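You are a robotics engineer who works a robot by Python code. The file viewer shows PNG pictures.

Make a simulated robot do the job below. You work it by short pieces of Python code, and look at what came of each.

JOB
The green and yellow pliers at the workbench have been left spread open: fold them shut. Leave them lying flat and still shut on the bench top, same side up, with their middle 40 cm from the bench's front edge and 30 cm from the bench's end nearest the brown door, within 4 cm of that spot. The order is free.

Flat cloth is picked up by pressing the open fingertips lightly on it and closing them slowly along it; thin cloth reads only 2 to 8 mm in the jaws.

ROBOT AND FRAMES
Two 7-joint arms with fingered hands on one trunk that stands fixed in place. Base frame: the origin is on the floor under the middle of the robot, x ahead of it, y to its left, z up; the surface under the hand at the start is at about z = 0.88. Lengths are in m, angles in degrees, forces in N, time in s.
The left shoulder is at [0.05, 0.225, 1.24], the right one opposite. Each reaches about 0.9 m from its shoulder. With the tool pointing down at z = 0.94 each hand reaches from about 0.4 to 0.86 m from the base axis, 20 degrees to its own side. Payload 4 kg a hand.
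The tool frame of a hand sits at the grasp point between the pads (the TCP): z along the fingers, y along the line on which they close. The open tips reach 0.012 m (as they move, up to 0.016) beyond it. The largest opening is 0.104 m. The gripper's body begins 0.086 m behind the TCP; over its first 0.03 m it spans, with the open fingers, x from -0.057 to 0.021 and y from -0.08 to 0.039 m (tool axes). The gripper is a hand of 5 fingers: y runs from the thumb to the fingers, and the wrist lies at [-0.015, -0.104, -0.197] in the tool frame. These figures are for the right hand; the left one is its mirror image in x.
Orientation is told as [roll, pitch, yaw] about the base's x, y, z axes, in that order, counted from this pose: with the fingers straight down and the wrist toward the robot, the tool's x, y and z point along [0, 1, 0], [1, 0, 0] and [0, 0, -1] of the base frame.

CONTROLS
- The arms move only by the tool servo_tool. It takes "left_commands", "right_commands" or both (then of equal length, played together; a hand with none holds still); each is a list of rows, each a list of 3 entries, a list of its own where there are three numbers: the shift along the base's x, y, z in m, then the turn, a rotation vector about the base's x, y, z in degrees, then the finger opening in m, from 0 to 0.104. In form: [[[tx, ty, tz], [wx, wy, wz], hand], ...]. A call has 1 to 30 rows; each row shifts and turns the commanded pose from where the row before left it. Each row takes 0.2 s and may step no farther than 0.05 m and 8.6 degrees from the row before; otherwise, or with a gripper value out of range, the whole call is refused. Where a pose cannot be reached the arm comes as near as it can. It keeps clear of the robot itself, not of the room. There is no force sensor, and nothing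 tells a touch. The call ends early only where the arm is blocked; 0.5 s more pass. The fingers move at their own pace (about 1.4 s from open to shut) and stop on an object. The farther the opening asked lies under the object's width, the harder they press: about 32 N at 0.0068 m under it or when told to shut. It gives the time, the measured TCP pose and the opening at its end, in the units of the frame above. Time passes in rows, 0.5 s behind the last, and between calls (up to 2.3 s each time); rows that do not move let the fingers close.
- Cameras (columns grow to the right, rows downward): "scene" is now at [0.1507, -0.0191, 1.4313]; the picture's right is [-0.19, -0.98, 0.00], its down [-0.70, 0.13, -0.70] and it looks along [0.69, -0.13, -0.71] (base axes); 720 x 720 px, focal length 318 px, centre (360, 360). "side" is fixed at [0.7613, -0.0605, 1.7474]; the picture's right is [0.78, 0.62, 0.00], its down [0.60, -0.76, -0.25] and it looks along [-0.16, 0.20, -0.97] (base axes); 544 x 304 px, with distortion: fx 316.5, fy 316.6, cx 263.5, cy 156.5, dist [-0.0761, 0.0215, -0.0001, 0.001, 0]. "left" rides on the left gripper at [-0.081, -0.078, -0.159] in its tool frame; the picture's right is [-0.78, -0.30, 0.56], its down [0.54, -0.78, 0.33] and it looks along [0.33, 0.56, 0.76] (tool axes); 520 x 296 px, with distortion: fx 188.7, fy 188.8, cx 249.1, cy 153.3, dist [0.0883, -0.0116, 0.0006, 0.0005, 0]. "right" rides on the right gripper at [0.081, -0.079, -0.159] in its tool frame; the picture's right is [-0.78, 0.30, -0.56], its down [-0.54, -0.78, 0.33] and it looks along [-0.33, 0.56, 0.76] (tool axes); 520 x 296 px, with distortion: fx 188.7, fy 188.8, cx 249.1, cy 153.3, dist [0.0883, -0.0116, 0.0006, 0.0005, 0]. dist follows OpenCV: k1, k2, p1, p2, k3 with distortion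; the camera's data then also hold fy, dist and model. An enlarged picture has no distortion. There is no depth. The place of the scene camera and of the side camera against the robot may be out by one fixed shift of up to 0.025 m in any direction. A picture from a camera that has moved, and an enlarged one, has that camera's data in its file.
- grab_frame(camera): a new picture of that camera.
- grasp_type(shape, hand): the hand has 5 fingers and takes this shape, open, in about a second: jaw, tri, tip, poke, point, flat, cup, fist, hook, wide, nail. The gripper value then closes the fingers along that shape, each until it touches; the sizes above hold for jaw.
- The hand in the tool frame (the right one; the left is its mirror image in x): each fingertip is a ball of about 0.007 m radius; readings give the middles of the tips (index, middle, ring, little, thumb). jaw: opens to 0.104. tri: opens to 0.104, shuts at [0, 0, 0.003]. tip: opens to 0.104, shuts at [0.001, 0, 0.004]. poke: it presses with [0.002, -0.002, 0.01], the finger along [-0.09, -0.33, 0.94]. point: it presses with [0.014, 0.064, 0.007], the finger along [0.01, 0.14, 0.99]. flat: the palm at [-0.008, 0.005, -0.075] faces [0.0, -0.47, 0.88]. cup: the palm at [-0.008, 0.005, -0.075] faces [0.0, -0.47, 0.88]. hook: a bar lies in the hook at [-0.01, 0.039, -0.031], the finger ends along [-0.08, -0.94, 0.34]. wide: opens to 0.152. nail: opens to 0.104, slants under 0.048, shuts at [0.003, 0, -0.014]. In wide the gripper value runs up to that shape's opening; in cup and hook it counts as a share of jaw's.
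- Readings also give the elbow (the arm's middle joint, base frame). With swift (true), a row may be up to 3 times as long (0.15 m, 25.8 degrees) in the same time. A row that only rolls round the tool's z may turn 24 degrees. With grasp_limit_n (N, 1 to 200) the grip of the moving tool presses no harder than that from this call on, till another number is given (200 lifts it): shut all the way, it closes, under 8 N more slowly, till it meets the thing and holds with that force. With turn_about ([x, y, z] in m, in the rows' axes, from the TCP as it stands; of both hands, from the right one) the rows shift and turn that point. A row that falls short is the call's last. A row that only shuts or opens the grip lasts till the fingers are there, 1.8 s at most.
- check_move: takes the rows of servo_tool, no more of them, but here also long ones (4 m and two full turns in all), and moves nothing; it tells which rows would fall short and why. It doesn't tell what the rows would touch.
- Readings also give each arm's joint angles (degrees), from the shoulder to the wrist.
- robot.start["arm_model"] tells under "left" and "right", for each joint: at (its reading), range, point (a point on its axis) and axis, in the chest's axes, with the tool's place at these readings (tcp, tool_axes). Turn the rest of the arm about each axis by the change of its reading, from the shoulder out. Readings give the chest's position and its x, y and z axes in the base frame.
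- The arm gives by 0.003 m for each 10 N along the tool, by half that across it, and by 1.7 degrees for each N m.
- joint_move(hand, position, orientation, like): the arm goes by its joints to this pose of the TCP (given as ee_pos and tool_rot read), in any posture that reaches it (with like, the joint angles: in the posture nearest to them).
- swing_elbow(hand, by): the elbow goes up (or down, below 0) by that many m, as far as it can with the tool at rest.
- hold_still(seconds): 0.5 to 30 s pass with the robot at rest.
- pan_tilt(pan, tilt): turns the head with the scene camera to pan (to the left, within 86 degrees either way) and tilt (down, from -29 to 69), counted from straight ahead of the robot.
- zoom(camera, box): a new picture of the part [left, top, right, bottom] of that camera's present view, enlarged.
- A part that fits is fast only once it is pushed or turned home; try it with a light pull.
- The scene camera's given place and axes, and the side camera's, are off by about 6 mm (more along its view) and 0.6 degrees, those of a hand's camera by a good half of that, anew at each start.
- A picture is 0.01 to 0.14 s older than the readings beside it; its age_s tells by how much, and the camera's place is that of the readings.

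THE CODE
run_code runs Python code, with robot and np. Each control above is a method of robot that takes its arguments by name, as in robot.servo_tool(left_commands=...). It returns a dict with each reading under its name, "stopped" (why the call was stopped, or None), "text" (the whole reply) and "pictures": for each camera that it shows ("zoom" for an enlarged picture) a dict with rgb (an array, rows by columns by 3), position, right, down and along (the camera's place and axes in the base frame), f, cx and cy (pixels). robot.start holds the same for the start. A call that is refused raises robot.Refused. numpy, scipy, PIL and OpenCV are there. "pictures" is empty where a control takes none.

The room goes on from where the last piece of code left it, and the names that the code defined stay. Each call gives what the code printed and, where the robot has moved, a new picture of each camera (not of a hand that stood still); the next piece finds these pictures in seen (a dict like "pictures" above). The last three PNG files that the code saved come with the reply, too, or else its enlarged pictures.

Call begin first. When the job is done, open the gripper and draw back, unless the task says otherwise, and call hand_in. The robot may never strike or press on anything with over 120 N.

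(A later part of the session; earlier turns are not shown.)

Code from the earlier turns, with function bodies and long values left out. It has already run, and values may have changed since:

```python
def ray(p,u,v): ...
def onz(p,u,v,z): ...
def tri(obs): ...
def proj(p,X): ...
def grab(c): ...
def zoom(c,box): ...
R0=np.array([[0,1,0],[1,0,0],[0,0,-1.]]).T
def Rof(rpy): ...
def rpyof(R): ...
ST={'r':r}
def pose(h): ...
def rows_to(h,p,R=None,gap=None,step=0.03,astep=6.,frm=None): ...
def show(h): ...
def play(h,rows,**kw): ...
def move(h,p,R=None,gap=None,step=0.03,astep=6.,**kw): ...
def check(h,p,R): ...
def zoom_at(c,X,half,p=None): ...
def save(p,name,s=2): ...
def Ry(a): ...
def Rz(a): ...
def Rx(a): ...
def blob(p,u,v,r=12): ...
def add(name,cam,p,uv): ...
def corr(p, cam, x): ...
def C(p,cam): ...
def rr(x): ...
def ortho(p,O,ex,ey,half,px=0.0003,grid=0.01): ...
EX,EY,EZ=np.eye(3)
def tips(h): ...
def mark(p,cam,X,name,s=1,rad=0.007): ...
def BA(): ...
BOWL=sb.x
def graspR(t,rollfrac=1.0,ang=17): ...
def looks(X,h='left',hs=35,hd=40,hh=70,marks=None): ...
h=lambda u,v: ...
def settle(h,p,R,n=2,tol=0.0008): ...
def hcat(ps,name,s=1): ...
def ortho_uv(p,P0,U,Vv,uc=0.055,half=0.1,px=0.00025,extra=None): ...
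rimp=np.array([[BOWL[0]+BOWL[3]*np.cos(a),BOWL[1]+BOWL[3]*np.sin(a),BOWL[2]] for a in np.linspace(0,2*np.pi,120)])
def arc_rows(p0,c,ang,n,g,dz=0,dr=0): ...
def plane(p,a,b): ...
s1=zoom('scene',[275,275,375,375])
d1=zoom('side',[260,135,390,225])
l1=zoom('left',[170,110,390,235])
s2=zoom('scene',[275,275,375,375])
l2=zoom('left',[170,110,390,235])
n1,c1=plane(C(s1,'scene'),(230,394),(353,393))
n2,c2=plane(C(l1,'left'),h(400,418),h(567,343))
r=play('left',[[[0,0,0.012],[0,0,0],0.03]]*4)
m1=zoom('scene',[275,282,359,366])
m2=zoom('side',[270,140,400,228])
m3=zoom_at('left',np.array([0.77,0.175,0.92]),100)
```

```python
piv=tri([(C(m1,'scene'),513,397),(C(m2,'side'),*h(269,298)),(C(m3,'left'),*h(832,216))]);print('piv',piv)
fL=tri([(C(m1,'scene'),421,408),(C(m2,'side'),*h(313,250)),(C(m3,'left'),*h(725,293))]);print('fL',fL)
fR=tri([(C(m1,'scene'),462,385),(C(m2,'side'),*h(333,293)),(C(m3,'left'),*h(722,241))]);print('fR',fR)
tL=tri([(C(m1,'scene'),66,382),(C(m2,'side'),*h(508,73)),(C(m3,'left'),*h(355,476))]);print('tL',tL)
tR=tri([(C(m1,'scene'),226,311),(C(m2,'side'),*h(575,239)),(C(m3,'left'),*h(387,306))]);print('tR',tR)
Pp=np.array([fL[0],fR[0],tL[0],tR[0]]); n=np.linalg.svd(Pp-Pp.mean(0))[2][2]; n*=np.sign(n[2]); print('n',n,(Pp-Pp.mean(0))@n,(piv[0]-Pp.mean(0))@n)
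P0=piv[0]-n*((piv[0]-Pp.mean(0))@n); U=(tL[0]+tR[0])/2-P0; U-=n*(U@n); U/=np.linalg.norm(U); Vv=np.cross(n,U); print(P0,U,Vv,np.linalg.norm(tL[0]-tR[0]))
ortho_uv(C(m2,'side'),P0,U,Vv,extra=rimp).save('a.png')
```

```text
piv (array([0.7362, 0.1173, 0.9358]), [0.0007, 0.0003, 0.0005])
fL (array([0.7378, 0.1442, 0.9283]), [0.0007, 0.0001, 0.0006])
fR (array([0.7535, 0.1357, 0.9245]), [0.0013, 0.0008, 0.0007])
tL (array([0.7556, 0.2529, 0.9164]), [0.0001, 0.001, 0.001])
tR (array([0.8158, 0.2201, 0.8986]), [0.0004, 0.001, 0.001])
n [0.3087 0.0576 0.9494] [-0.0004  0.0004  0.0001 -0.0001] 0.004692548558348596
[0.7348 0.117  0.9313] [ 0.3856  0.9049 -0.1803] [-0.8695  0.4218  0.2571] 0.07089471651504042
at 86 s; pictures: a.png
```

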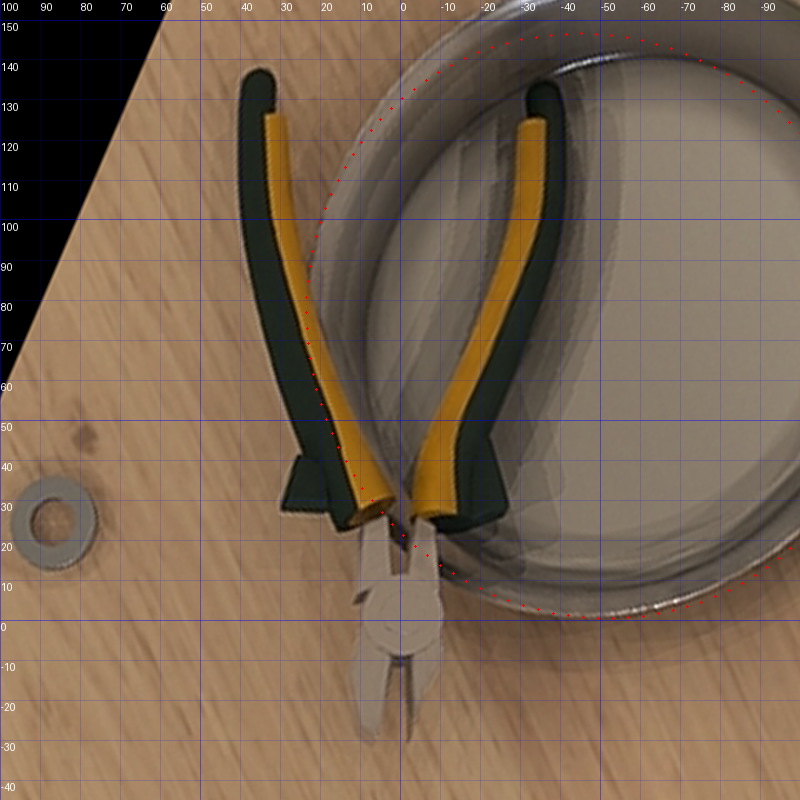

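```python
W=lambda u,v:P0+u/1000*U+v/1000*Vv
Lc=W(55,21.3); Rc_=W(70,-25.3); print(Lc,Rc_,W(52,-18))
T0=Lc+np.array([-0.012,0.001,-0.005])
def frame(yaw,roll,pitch):
    # roll>0: finger side lower; pitch>0: tail (tool +x) side lower
    return Rz(yaw)@Ry(roll)@Rx(-pitch)@R0
R1=frame(-21,11.5,3); g1=0.057
thumb_t=lambda g:np.array([0,-(g/2+0.007),0.003])
mid_t=lambda g:np.array([0.009,(g/2+0.007),0.0038]); idx_t=lambda g:np.array([-0.009,(g/2+0.007),0.0036])
P1=T0-R1@thumb_t(g1)
print('TCP',P1,'thumb',T0,'mid',P1+R1@mid_t(g1),'idx',P1+R1@idx_t(g1))
for nm,X in (('thumb',T0),('mid',P1+R1@mid_t(g1)),('idx',P1+R1@idx_t(g1))): print(nm,np.round([(X-P0)@U,(X-P0)@Vv,(X-P0)@n],4)*1000)
w=P1+R1@np.array([0.015,-0.104,-0.197]); print(np.linalg.norm(w-[0.05,0.225,1.24]),check('left',P1,R1))
```

```text
[0.7375 0.1758 0.9269] [0.7838 0.1697 0.9122] [0.7705 0.1565 0.9173]
TCP [0.7585 0.1642 0.9178] thumb [0.7255 0.1768 0.9219] mid [0.7934 0.1603 0.9065] idx [0.7872 0.1434 0.9076]
thumb [52.2 30.9 -8.4]
mid [ 66.2 -39.1  -3. ]
idx [ 48.4 -40.5  -4.8]
0.6681332876540166 every row is in reach
left fingertips at the last pose, as now bent (base frame): [[0.792, 0.141, 0.906], [0.798, 0.157, 0.905], [0.772, 0.189, 0.973], [0.775, 0.2, 0.977], [0.718, 0.18, 0.924]]
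at 86 s; pictures: scene, side
```

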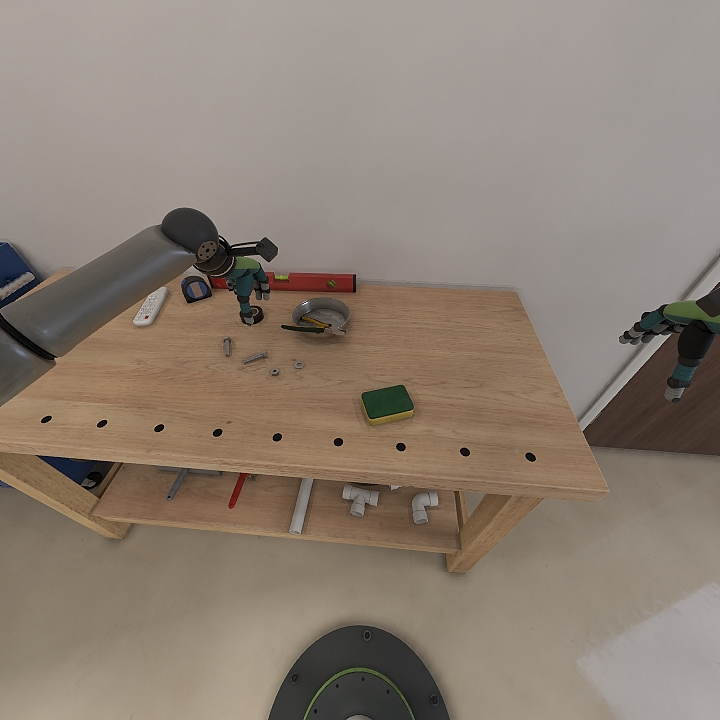

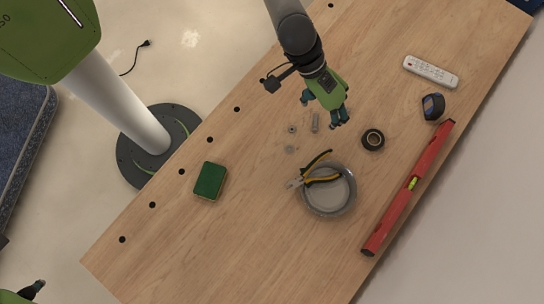

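```python
T0=Lc+np.array([-0.0128,0.0015,-0.002]); R1=frame(-21,14,3); g1=0.058
P1=T0-R1@thumb_t(g1)
def uvn(X): X=np.atleast_2d(X)-P0; return np.round(np.stack([X@U,X@Vv,X@n],1)*1000,1)
print(P1,uvn([T0,P1+R1@mid_t(g1),P1+R1@idx_t(g1)]),P1+R1@mid_t(0.068),check('left',P1,R1).split('\n')[0])
move('left',P1+[0,0,0.07],R1,gap=0.068,step=0.02,astep=5)
move('left',P1+[0,0,0.03],R1,step=0.012); settle('left',P1+[0,0,0.03],R1,2,tol=0.001)
print(uvn(tips('left')-[0,0,0.03]))
r=play('left',[[[0,0,-0.005],[0,0,0],0.068]]*6); r=robot.hold_still(seconds=0.5); ST['r']=r; show('left')
print(tips('left')); print(uvn(tips('left')))
def trio():
    s=zoom('scene',[275,275,375,375]); save(s,'b.png',1)
    d=zoom('side',[260,135,390,225]); save(d,'c.png',2)
    l=zoom('left',[170,105,390,265]); save(l,'a.png',2); return s,d,l
s1,d1,l1=trio()
```

```text
[0.758  0.1647 0.9191] [[ 51.8  32.5  -5.8]
 [ 66.4 -38.5  -3.4]
 [ 48.6 -39.9  -5.2]] [0.7973 0.159  0.905 ] every row is in reach
left pos [0.7578, 0.1651, 0.9897] rot [-3.0, 14.5, -21.2] gap 0.0673 q [81.0, 10.8, -63.6, 28.1, 69.3, -71.2, -6.1] elbow [0.3949, 0.2752, 1.1968] stopped None
left pos [0.7572, 0.1632, 0.9491] rot [-2.8, 13.9, -21.1] gap 0.0673 q [77.4, 10.5, -63.3, 27.8, 68.1, -67.3, -6.6] elbow [0.391, 0.2713, 1.1728] stopped None
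left pos [0.7589, 0.1641, 0.9488] rot [-2.8, 13.9, -21.1] gap 0.0673 q [77.6, 10.2, -63.2, 27.0, 68.2, -67.2, -7.1] elbow [0.3932, 0.266, 1.1741] stopped None
left pos [0.7591, 0.164, 0.95] rot [-3.5, 14.0, -20.8] gap 0.0673 q [78.1, 9.4, -62.8, 25.1, 68.6, -67.3, -7.5] elbow [0.3962, 0.2647, 1.1775] stopped None
left pos [0.759, 0.1639, 0.9498] rot [-3.5, 14.0, -20.8] gap 0.0673 q [78.1, 9.4, -62.8, 25.1, 68.6, -67.3, -7.5] elbow [0.3962, 0.2647, 1.1775] stopped None
[[ 48.7 -46.3  -4.2]
 [ 64.9 -45.1  -3.3]
 [ 71.8   6.1  57. ]
 [ 83.2   8.5  63. ]
 [ 50.9  37.9  -4.7]]
left pos [0.7585, 0.1639, 0.9208] rot [-3.5, 14.0, -20.8] gap 0.0673 q [76.4, 7.5, -62.1, 20.8, 68.3, -64.1, -10.2] elbow [0.3924, 0.251, 1.1665] stopped None
left pos [0.7585, 0.1638, 0.9209] rot [-3.5, 14.0, -20.8] gap 0.0673 q [76.4, 7.5, -62.1, 20.9, 68.3, -64.2, -10.2] elbow [0.3924, 0.251, 1.1665] stopped None
[[0.792  0.1412 0.9078]
 [0.7975 0.1565 0.906 ]
 [0.7742 0.1877 0.9752]
 [0.7784 0.1995 0.9794]
 [0.7194 0.1787 0.9285]]
[[ 48.2 -45.6  -3.3]
 [ 64.5 -44.4  -2.4]
 [ 71.3   6.8  57.9]
 [ 82.8   9.2  63.9]
 [ 50.4  38.6  -3.8]]
at 93 s; pictures: scene, left, side, b.png, c.png, a.png
```

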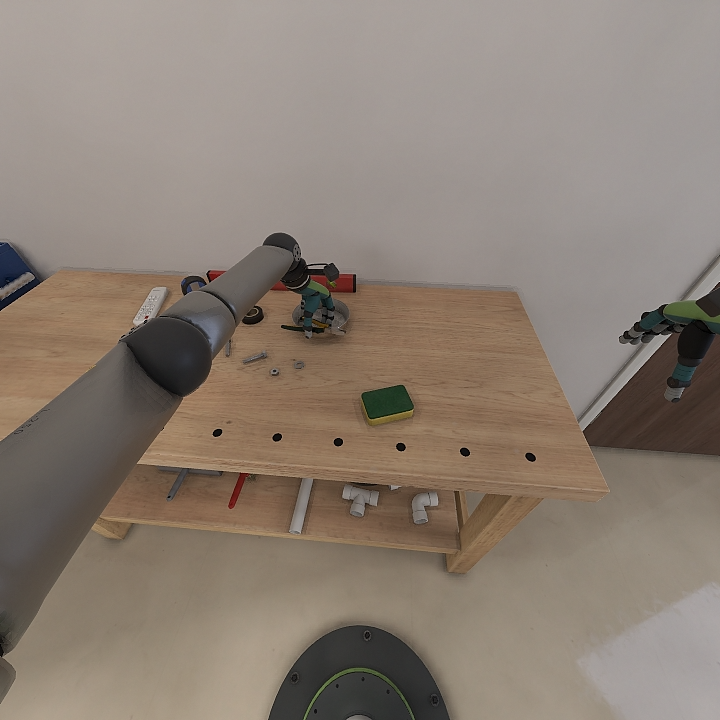

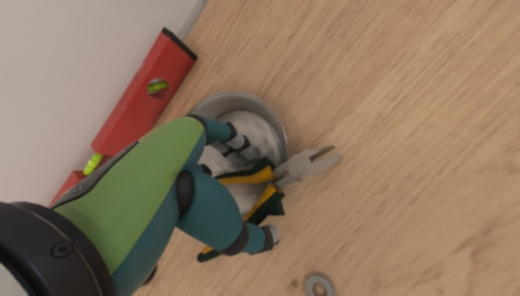

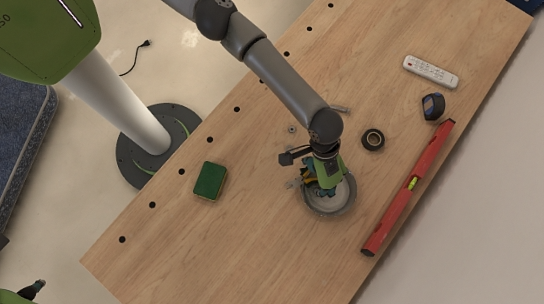

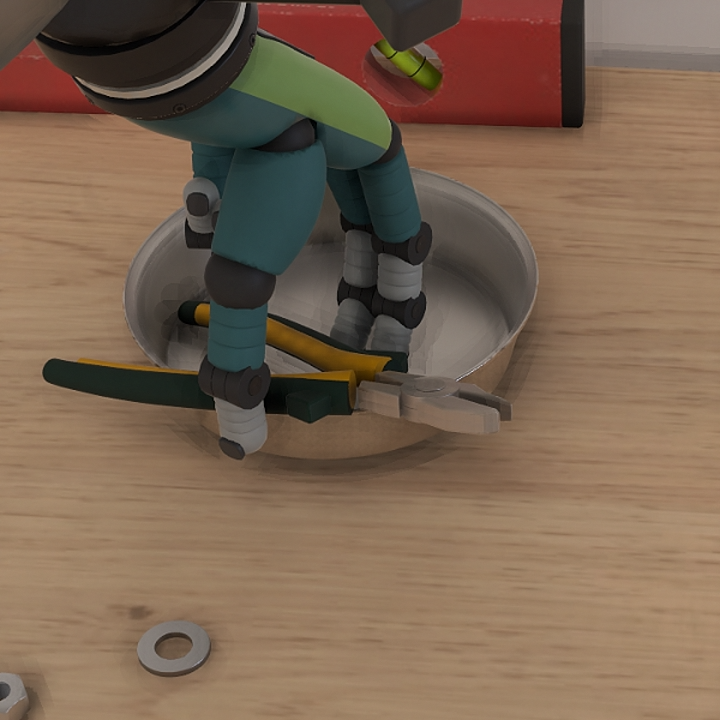

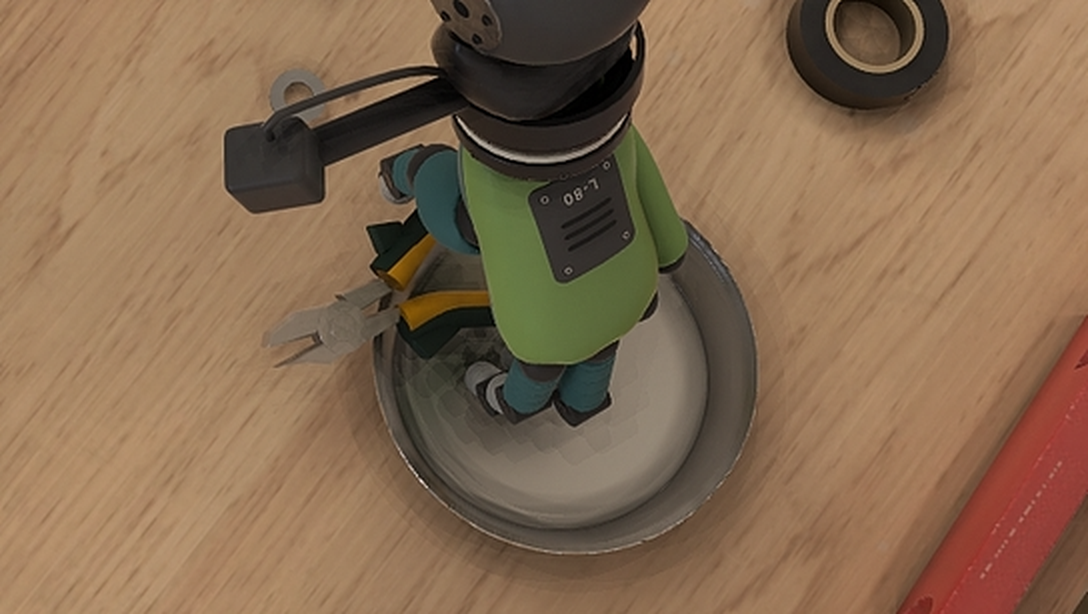

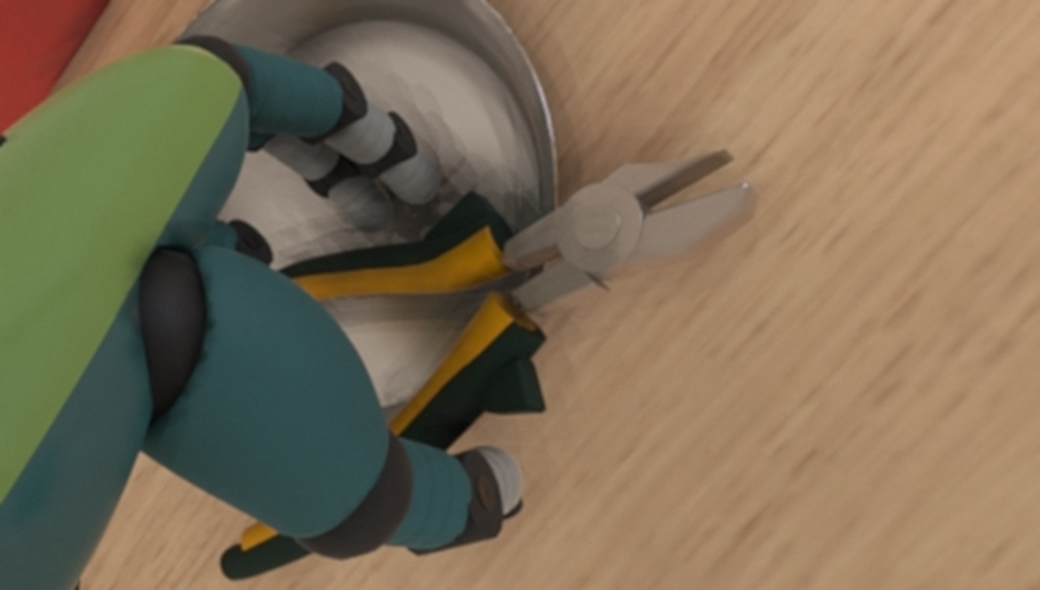

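```python
d=0.002*U-0.0017*EZ
r=play('left',[[d.tolist(),[0,0,0],0.068],[[0,0,0],[0,0,0],0.062],[[0,0,0],[0,0,0],0.057],[[0,0,0],[0,0,0],0.053],[[0,0,0],[0,0,0],0.053]],grasp_limit_n=10)
print(uvn(tips('left')))
la=zoom('left',[170,105,390,265])
r=play('left',[[[0,0,0],[0,0,0],0.049],[[0,0,0],[0,0,0],0.049]])
print(uvn(tips('left')))
s1,d1,l1=trio(); hcat([la,l1],'a.png',1.5)
```

```text
left pos [0.7581, 0.1653, 0.9178] rot [-3.5, 14.0, -20.8] gap 0.0529 q [76.5, 7.0, -61.8, 19.3, 68.5, -63.8, -11.2] elbow [0.3948, 0.2489, 1.1678] stopped None
[[ 50.3 -37.2  -6.8]
 [ 66.  -35.8  -4.9]
 [ 74.1   6.5  53.9]
 [ 83.    8.9  62.2]
 [ 52.5  32.8  -7.3]]
left pos [0.7585, 0.1652, 0.9176] rot [-3.5, 14.0, -20.8] gap 0.0492 q [76.7, 6.7, -61.8, 18.6, 68.6, -63.7, -11.6] elbow [0.3908, 0.2493, 1.1686] stopped None
[[ 50.8 -36.4  -6.2]
 [ 66.9 -35.6  -5.2]
 [ 74.2   6.1  53.9]
 [ 83.1   8.5  62.1]
 [ 52.   29.2  -7.4]]
at 96 s; pictures: scene, left, side, b.png, c.png, a.png
```

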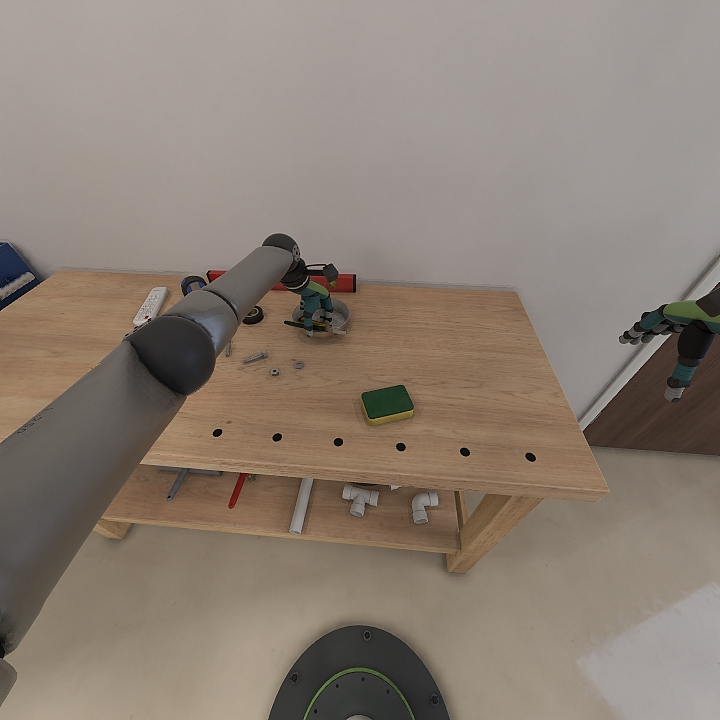

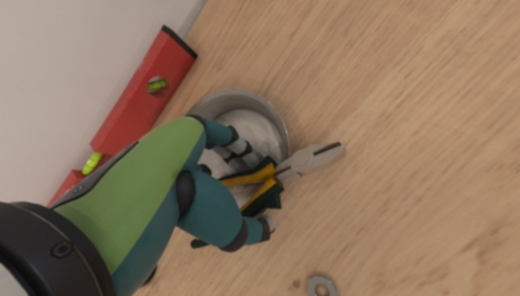

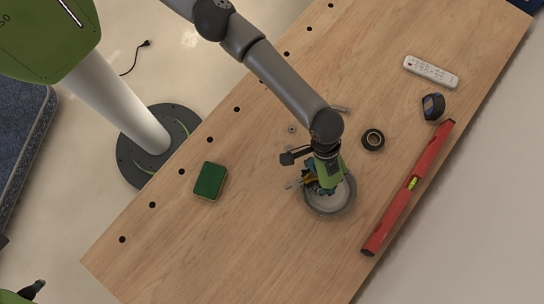

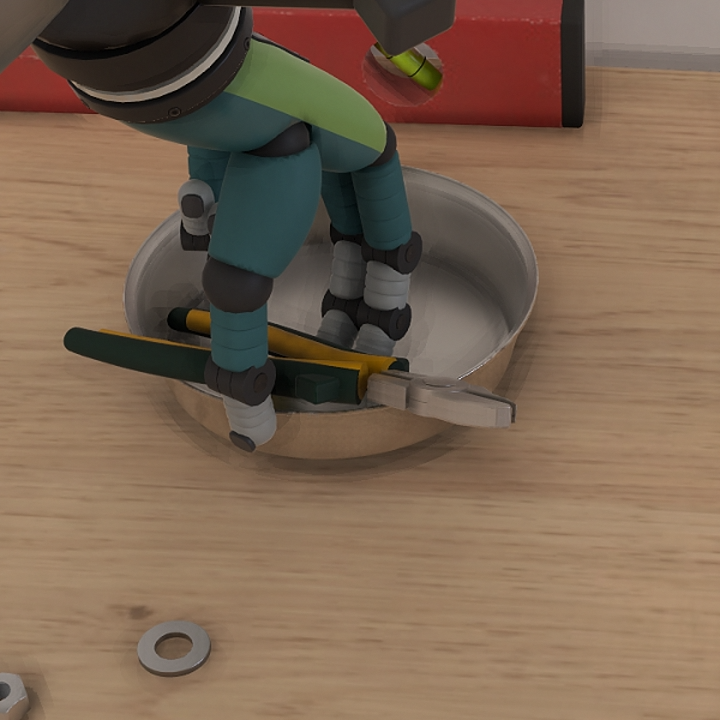

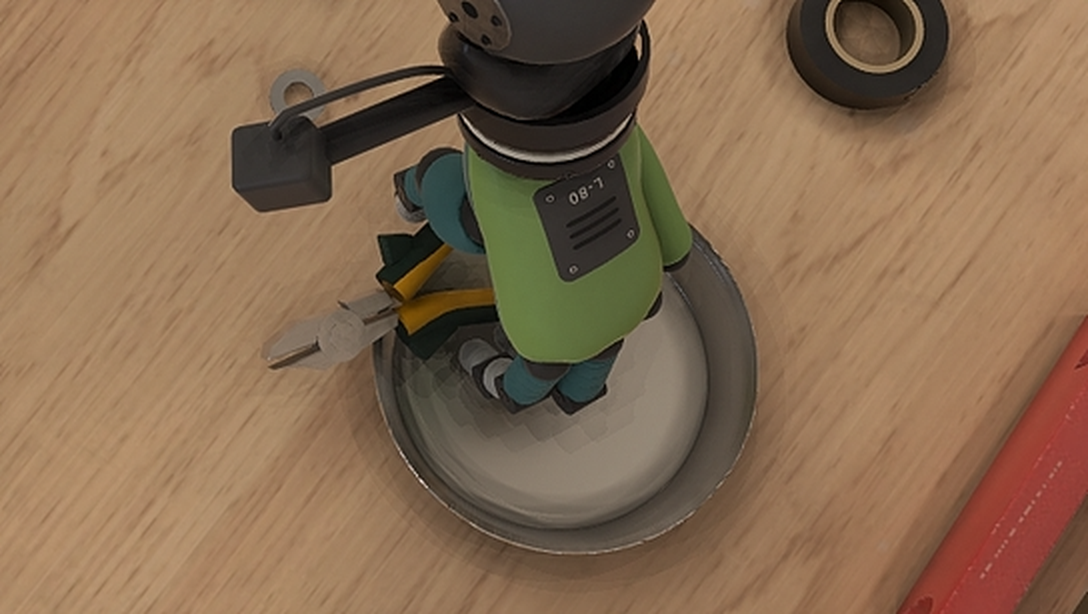

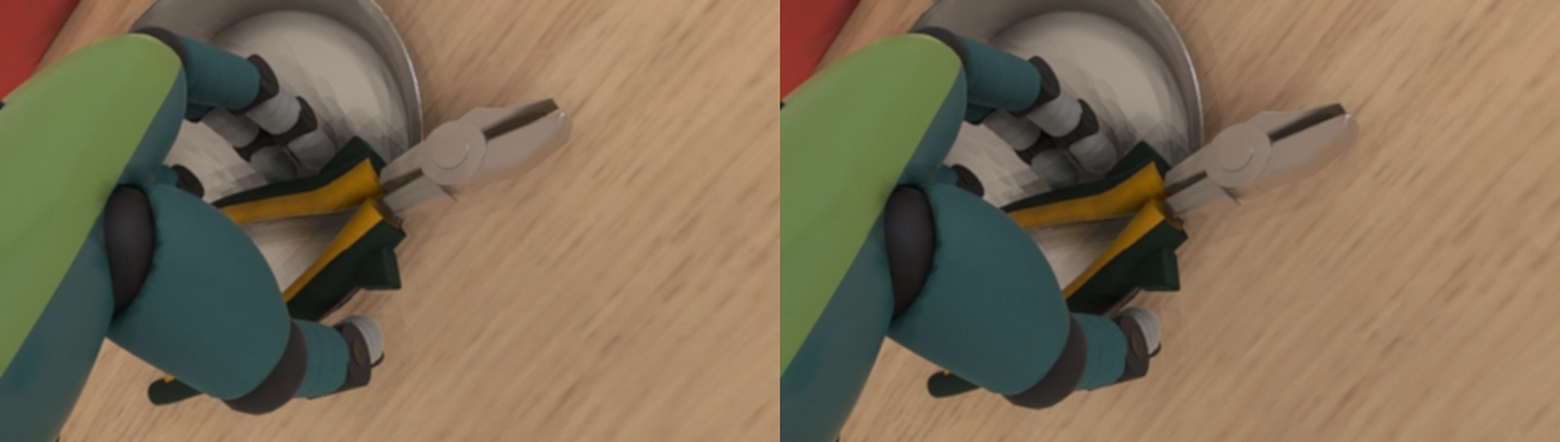

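```python
p,R=pose('left'); tb=tips('left')[4]-p
axu=R[:,0].copy(); axu[2]=0; axu/=np.linalg.norm(axu)
rows=[[[0,0,0.0008],(-2.5*axu).tolist(),g] for g in (0.049,0.049,0.0455,0.0455,0.0455,0.0455)]
r=play('left',rows,turn_about=tb.tolist())
print(tips('left')); print(r['left_fingertips'])
s1,d1,l1=trio()
```

```text
left pos [0.7594, 0.1664, 0.9329] rot [-2.9, -0.7, -20.7] gap 0.0458 q [68.9, 23.1, -64.2, 51.9, 64.7, -53.1, 4.3] elbow [0.3586, 0.3469, 1.1297] stopped None
[[0.7843 0.1477 0.9299]
 [0.7903 0.163  0.9295]
 [0.7617 0.1958 0.9876]
 [0.7648 0.2055 0.9929]
 [0.7302 0.1766 0.9293]]
[[-0.0085, 0.0299, 0.0038], [0.0079, 0.0301, 0.0034], [0.0255, -0.0076, -0.0562], [0.0354, -0.008, -0.062], [-0.0006, -0.031, 0.0033]]
at 98 s; pictures: scene, left, side, b.png, c.png, a.png
```

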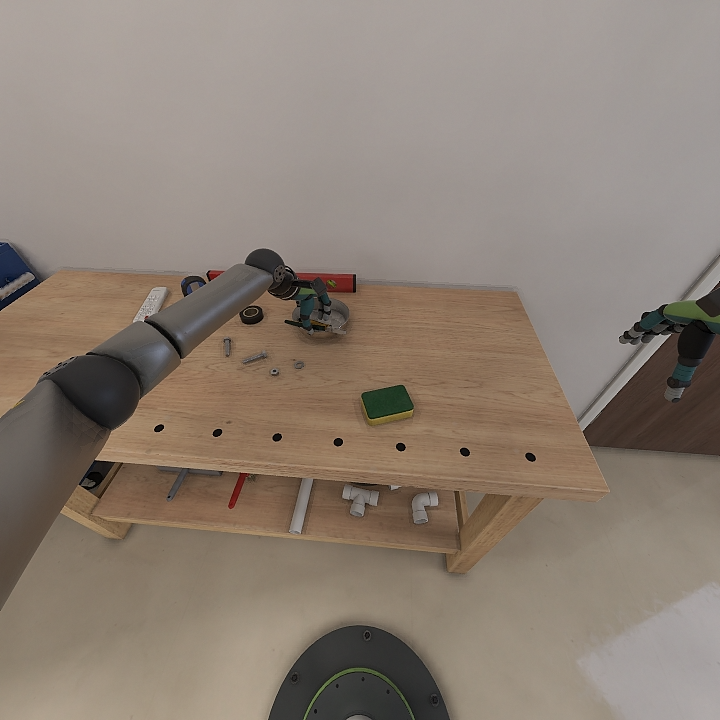

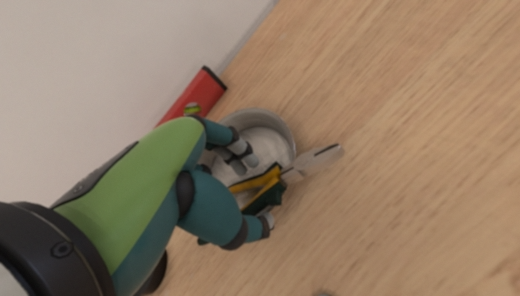

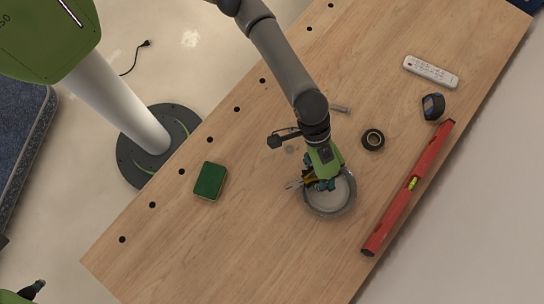

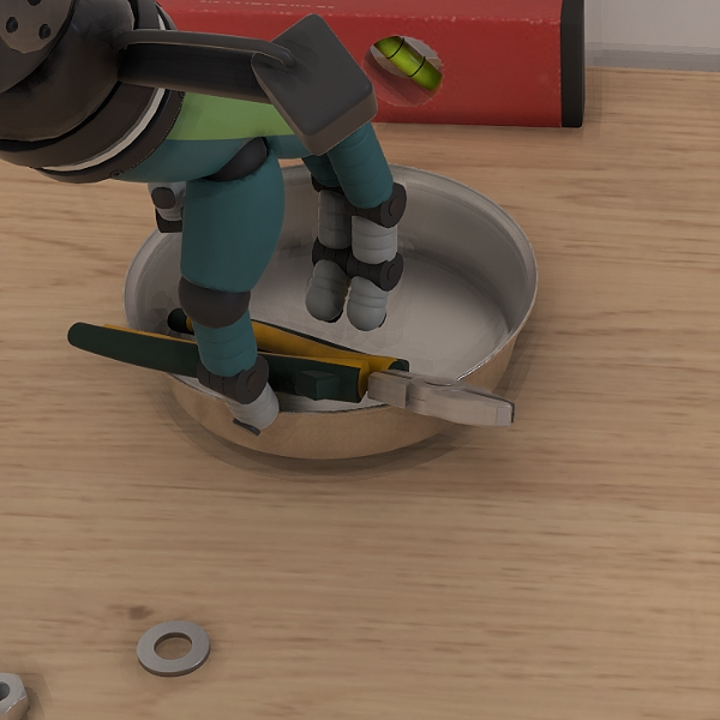

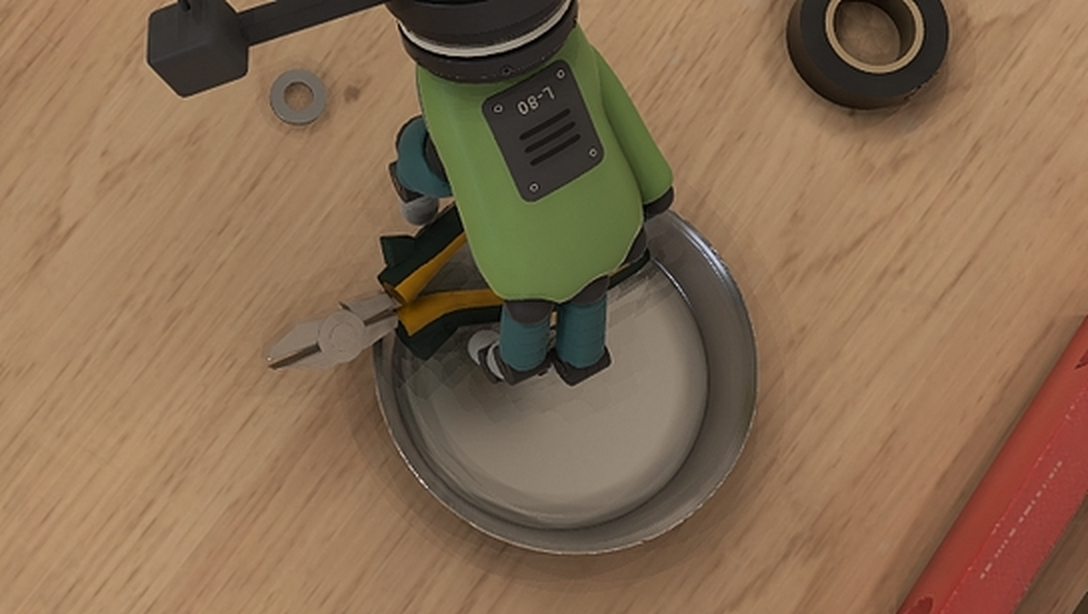

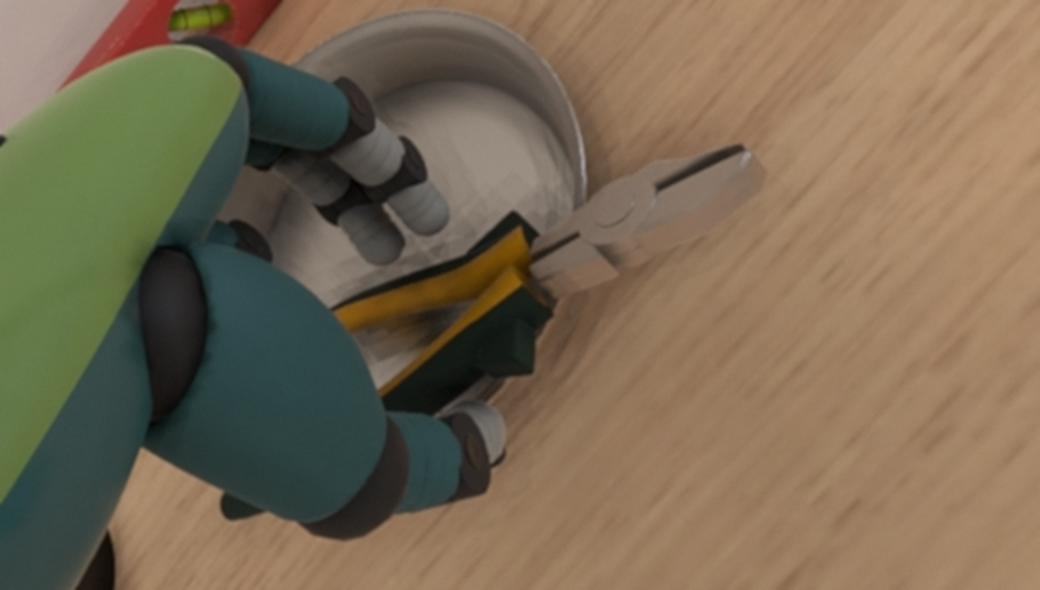

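```python
r=play('left',[[[-0.001,0,0.0],[0,0,0],0.056],[[0,0,0.01],[0,0,0],0.06]]+[[[0,0,0.012],[0,0,0],0.06]]*4)
move('left',[0.68,0.27,1.03],Rof([0,0,0]),gap=0.06,step=0.025)
m1=zoom('scene',[275,282,359,366]); save(m1,'a.png',1)
m2=zoom('side',[270,140,400,228]); save(m2,'b.png',2)
m3=zoom_at('left',np.array([0.77,0.175,0.92]),100); save(m3,'c.png')
```

```text
left pos [0.7579, 0.166, 0.9889] rot [-2.9, -0.8, -20.7] gap 0.0588 q [72.7, 24.6, -62.7, 55.9, 64.7, -59.1, 6.5] elbow [0.3628, 0.3557, 1.152] stopped None
left pos [0.6808, 0.2689, 1.0324] rot [-0.2, -0.2, -0.2] gap 0.0588 q [71.3, 44.5, -63.0, 84.9, 53.7, -71.5, 36.9] elbow [0.3019, 0.4603, 1.1667] stopped None
at 101 s; pictures: scene, left, side, a.png, b.png, c.png
```

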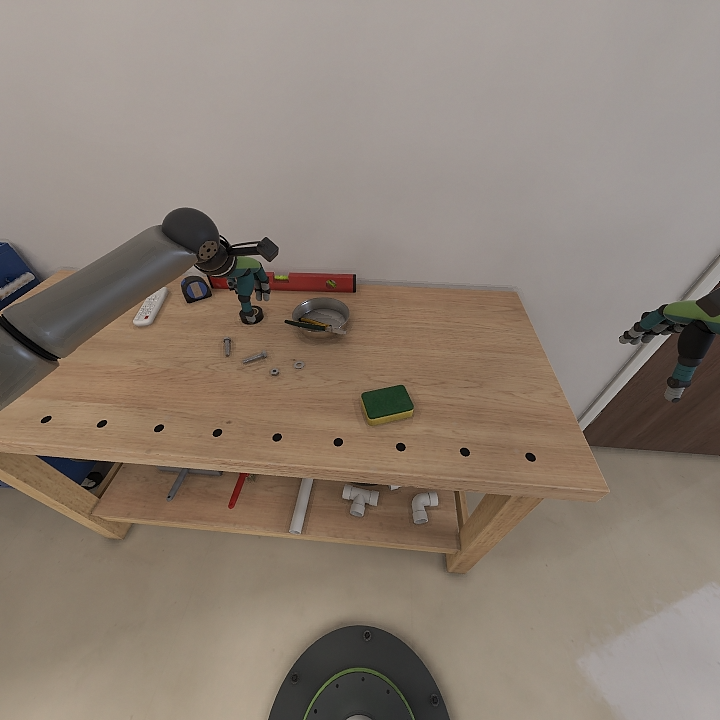

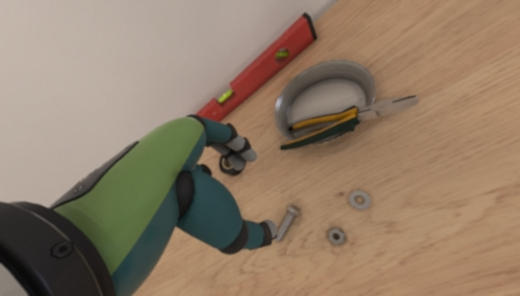

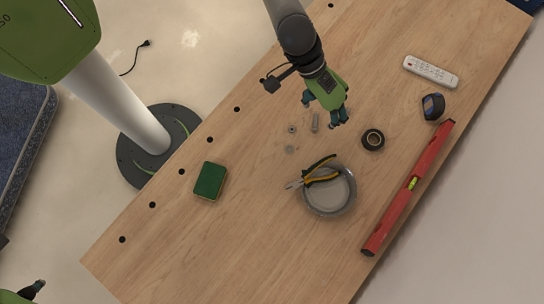

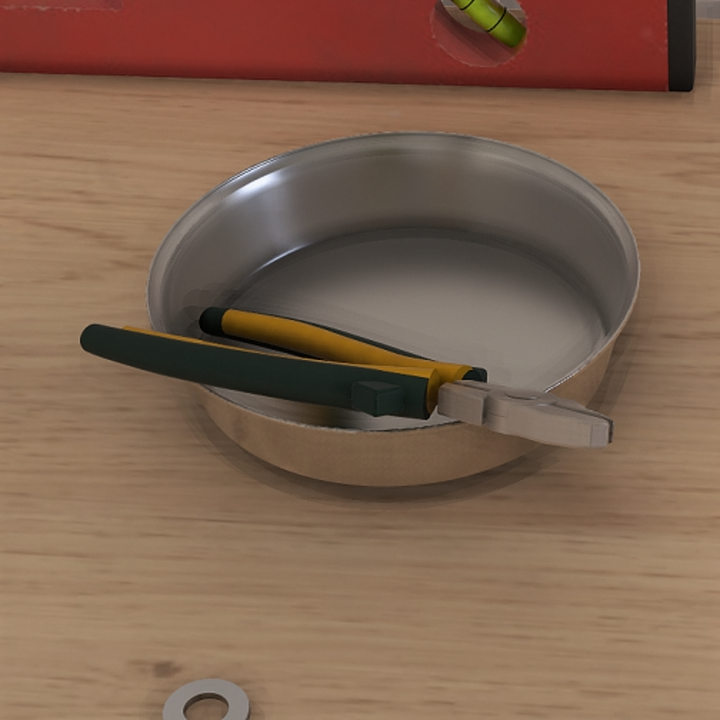

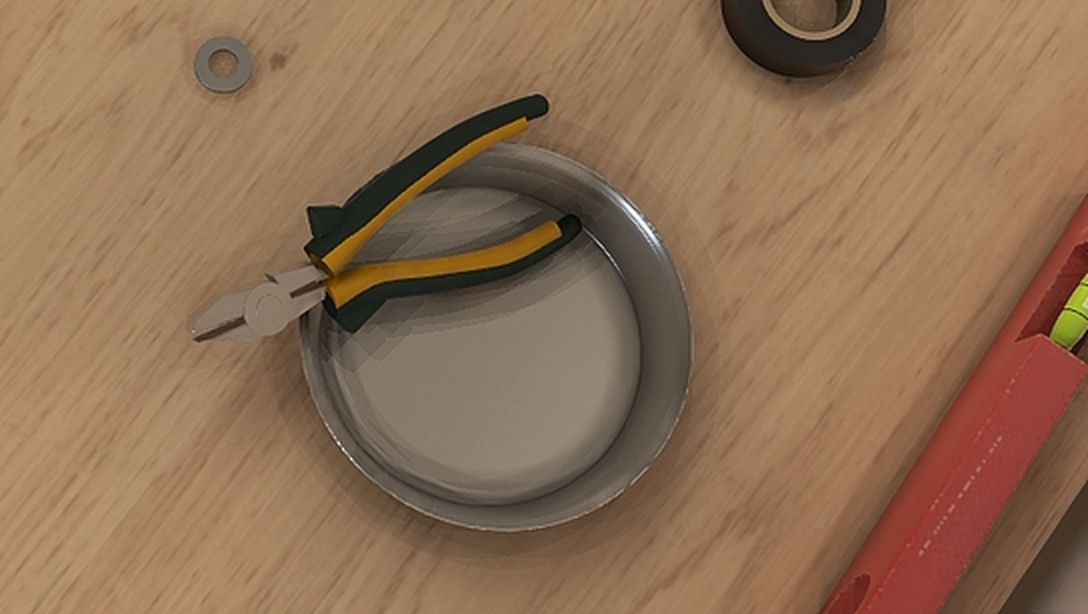

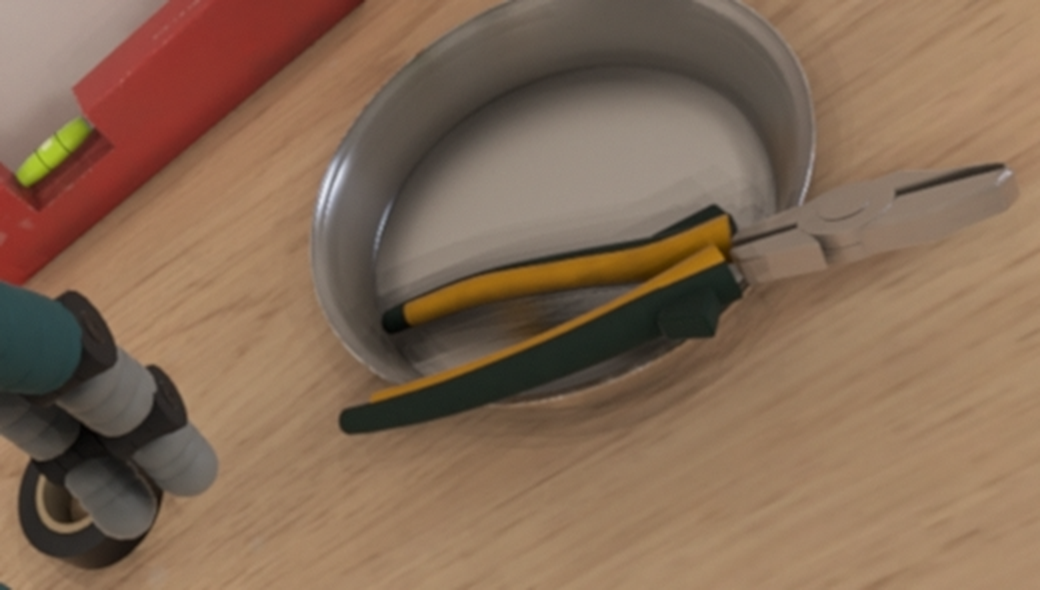

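```python
piv=tri([(C(m1,'scene'),525,394),(C(m2,'side'),*h(266,307)),(C(m3,'left'),*h(841,208))]);print('piv',piv)
fL=tri([(C(m1,'scene'),433,393),(C(m2,'side'),*h(319,263)),(C(m3,'left'),*h(735,273))]);print('fL',fL)
tL=tri([(C(m1,'scene'),94,338),(C(m2,'side'),*h(536,106)),(C(m3,'left'),*h(353,421))]);print('tL',tL)
tR=tri([(C(m1,'scene'),213,320),(C(m2,'side'),*h(569,226)),(C(m3,'left'),*h(396,319))]);print('tR',tR)
Pp=np.array([piv[0]-0.005*np.array([0.45,-0.1,0.88]),tL[0],tR[0]]); n=np.linalg.svd(Pp-Pp.mean(0))[2][2]; n*=np.sign(n[2]); print('n',n,(fL[0]-Pp.mean(0))@n)
P0=Pp[0]; U=(tL[0]+tR[0])/2-P0; U-=n*(U@n); U/=np.linalg.norm(U); Vv=np.cross(n,U); print(P0,U,Vv,np.linalg.norm(tL[0]-tR[0]))
ortho_uv(C(m2,'side'),P0,U,Vv,extra=rimp).save('a.png')
ortho(C(m2,'side'),np.array([0.79,0.17,0.925]),EX,EY,0.11).save('b.png')
```

```text
piv (array([0.7376, 0.1139, 0.936 ]), [0.0009, 0.0005, 0.0007])
fL (array([0.7419, 0.1404, 0.9306]), [0.0004, 0.001, 0.0012])
tL (array([0.7717, 0.2468, 0.9206]), [0.0008, 0.0006, 0.0003])
tR (array([0.8106, 0.2221, 0.899 ]), [0.0009, 0.0003, 0.0007])
n [ 0.4583 -0.0521  0.8873] 0.0007945357652241484
[0.7354 0.1144 0.9316] [ 0.4159  0.8948 -0.1623] [-0.7855  0.4434  0.4317] 0.050855132486034696
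at 101 s; pictures: a.png, b.png
```

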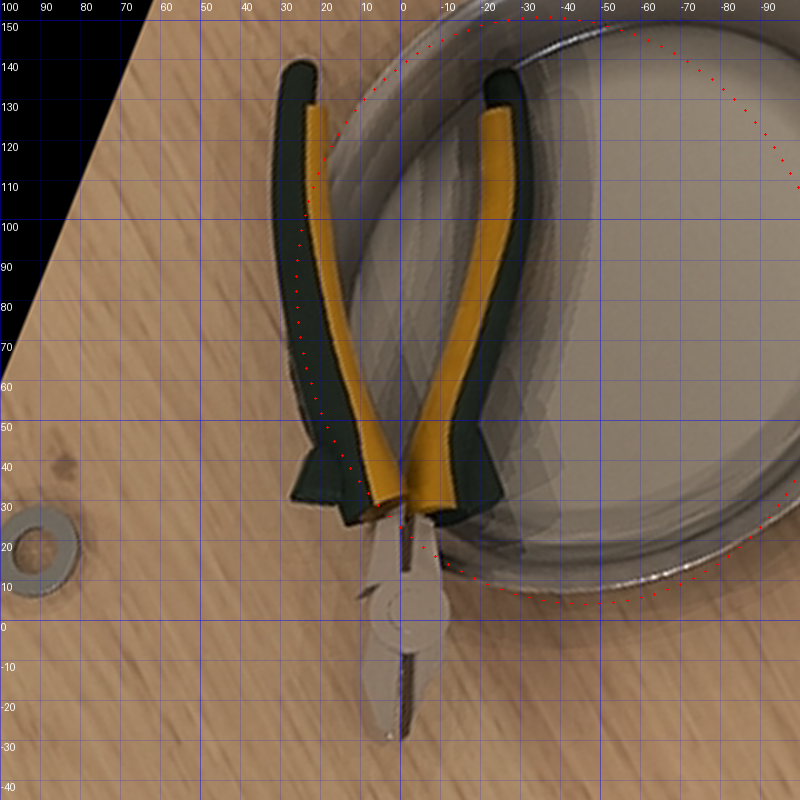

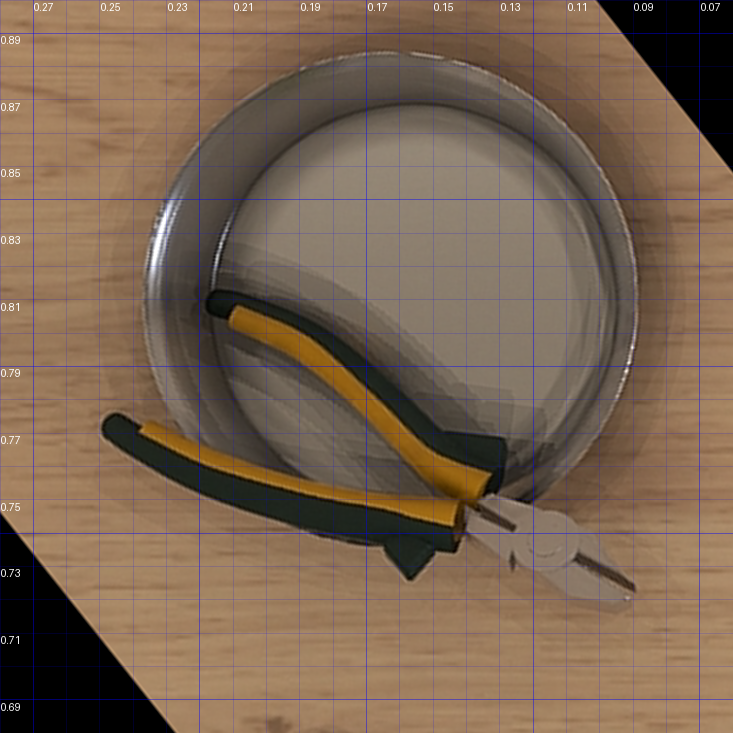

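```python
Lc=W(56,15.5); print(Lc,W(48,-13),W(66,-18.5))
R1=frame(-25,15.5,4); g1=0.041
T0=Lc+np.array([-0.0113,0.0025,0]); T0[2]=0.9300
P1=T0-R1@thumb_t(g1)
w=P1+R1@np.array([0.015,-0.104,-0.197])
print(P1,uvn([T0,P1+R1@mid_t(g1),P1+R1@idx_t(g1)]),np.linalg.norm(w-[0.05,0.225,1.24]),check('left',P1,R1).split('\n')[0])
```

```text
[0.7465 0.1714 0.9292] [0.7655 0.1516 0.9182] [0.7773 0.1653 0.9129]
[0.76   0.1626 0.9255] [[ 53.4  25.8  -4.6]
 [ 64.7 -27.8   5.5]
 [ 46.8 -28.8   4.3]] 0.6859155733288905 left hand would fall short: row 1 (row 1: the arm is stretched; short by 0.005 m and 1.0 degrees; no clear posture reaches the last pose from here; it does with the tool turned by [10.0, -28.0, -4.0] degrees about the base axes)
at 101 s; pictures: scene, side
```

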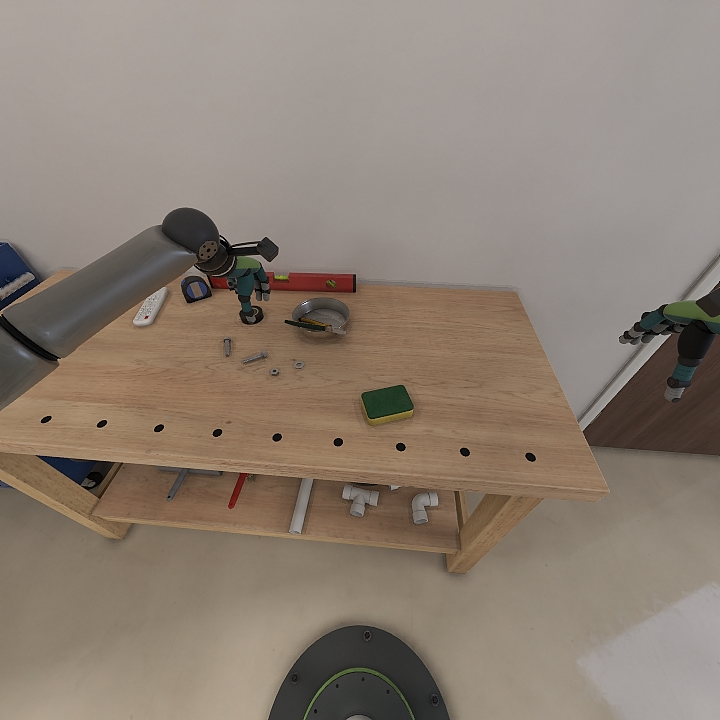

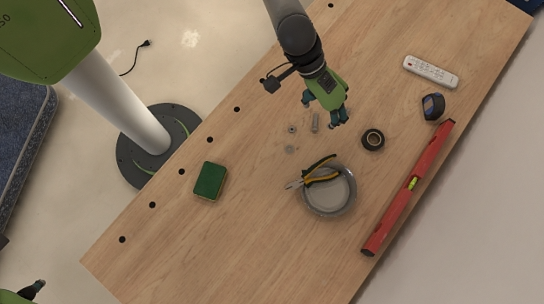

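```python
Lc=W(62,17); R1=frame(-22,0,0); g1=0.06
din=np.array([0.906,-0.423,0])
T0=Lc-0.019*din; T0[2]=0.9312
P1=T0-R1@thumb_t(g1); print(P1,check('left',P1+0.04*din,R1).split('\n')[0])
move('left',P1+[0,0,0.06],R1,gap=g1,step=0.02,astep=5)
move('left',P1+[0,0,0.02],R1,step=0.012); settle('left',P1+[0,0,0.02],R1,1,tol=0.001)
move('left',P1,R1,step=0.005); settle('left',P1,R1,2,tol=0.001)
print(tips('left'))
if tips('left')[4][2]>0.9298:
    r=play('left',[[(0.002*din).tolist(),[0,0,0],g1]]*10)
    print(tips('left'))
s1,d1,l1=trio()
```

```text
[0.7649 0.1716 0.9342] every row is in reach
left pos [0.7646, 0.1705, 0.9922] rot [-0.1, 0.1, -21.8] gap 0.0588 q [74.3, 23.6, -64.2, 53.5, 64.4, -59.5, 4.0] elbow [0.3689, 0.3488, 1.1605] stopped None
left pos [0.7631, 0.1738, 0.9548] rot [-0.1, 0.2, -21.7] gap 0.0588 q [71.2, 23.0, -64.1, 51.9, 63.5, -56.2, 2.9] elbow [0.3649, 0.3465, 1.1439] stopped None
left pos [0.7652, 0.1715, 0.9544] rot [0.2, -0.3, -22.4] gap 0.0588 q [71.3, 22.6, -64.1, 51.3, 63.6, -55.7, 2.1] elbow [0.3652, 0.3401, 1.1408] stopped None
left pos [0.7652, 0.1715, 0.9543] rot [0.2, -0.3, -22.4] gap 0.0588 q [71.3, 22.6, -64.1, 51.3, 63.6, -55.6, 2.1] elbow [0.3652, 0.3401, 1.1408] stopped None
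left pos [0.7671, 0.1713, 0.9361] rot [-0.1, 0.0, -21.7] gap 0.0588 q [70.0, 21.6, -64.0, 49.4, 63.1, -54.2, 1.7] elbow [0.3642, 0.3375, 1.1338] stopped None
left pos [0.7645, 0.1703, 0.9325] rot [0.0, 0.1, -22.5] gap 0.0588 q [69.6, 22.0, -64.0, 50.0, 63.3, -54.1, 1.4] elbow [0.3639, 0.3381, 1.1326] stopped None
left pos [0.7654, 0.1724, 0.9335] rot [0.0, 0.1, -21.9] gap 0.0588 q [69.7, 21.9, -64.0, 49.8, 63.1, -54.2, 1.9] elbow [0.3639, 0.3381, 1.1326] stopped None
left pos [0.7654, 0.1726, 0.9334] rot [0.0, 0.1, -21.9] gap 0.0588 q [69.7, 21.9, -64.0, 49.8, 63.0, -54.2, 1.9] elbow [0.3639, 0.3381, 1.1326] stopped None
[[0.7972 0.1503 0.9285]
 [0.803  0.1663 0.9289]
 [0.768  0.1991 0.9896]
 [0.7713 0.2084 0.9954]
 [0.7306 0.1867 0.9306]]
left pos [0.7834, 0.1628, 0.9327] rot [-0.1, 0.2, -22.0] gap 0.0588 q [71.5, 17.2, -63.2, 41.1, 64.3, -53.1, -2.6] elbow [0.376, 0.312, 1.1408] stopped None
[[0.8151 0.1405 0.9278]
 [0.8209 0.1565 0.9282]
 [0.7861 0.1893 0.9889]
 [0.7895 0.1986 0.9947]
 [0.7494 0.1758 0.9298]]
at 112 s; pictures: scene, left, side, b.png, c.png, a.png
```

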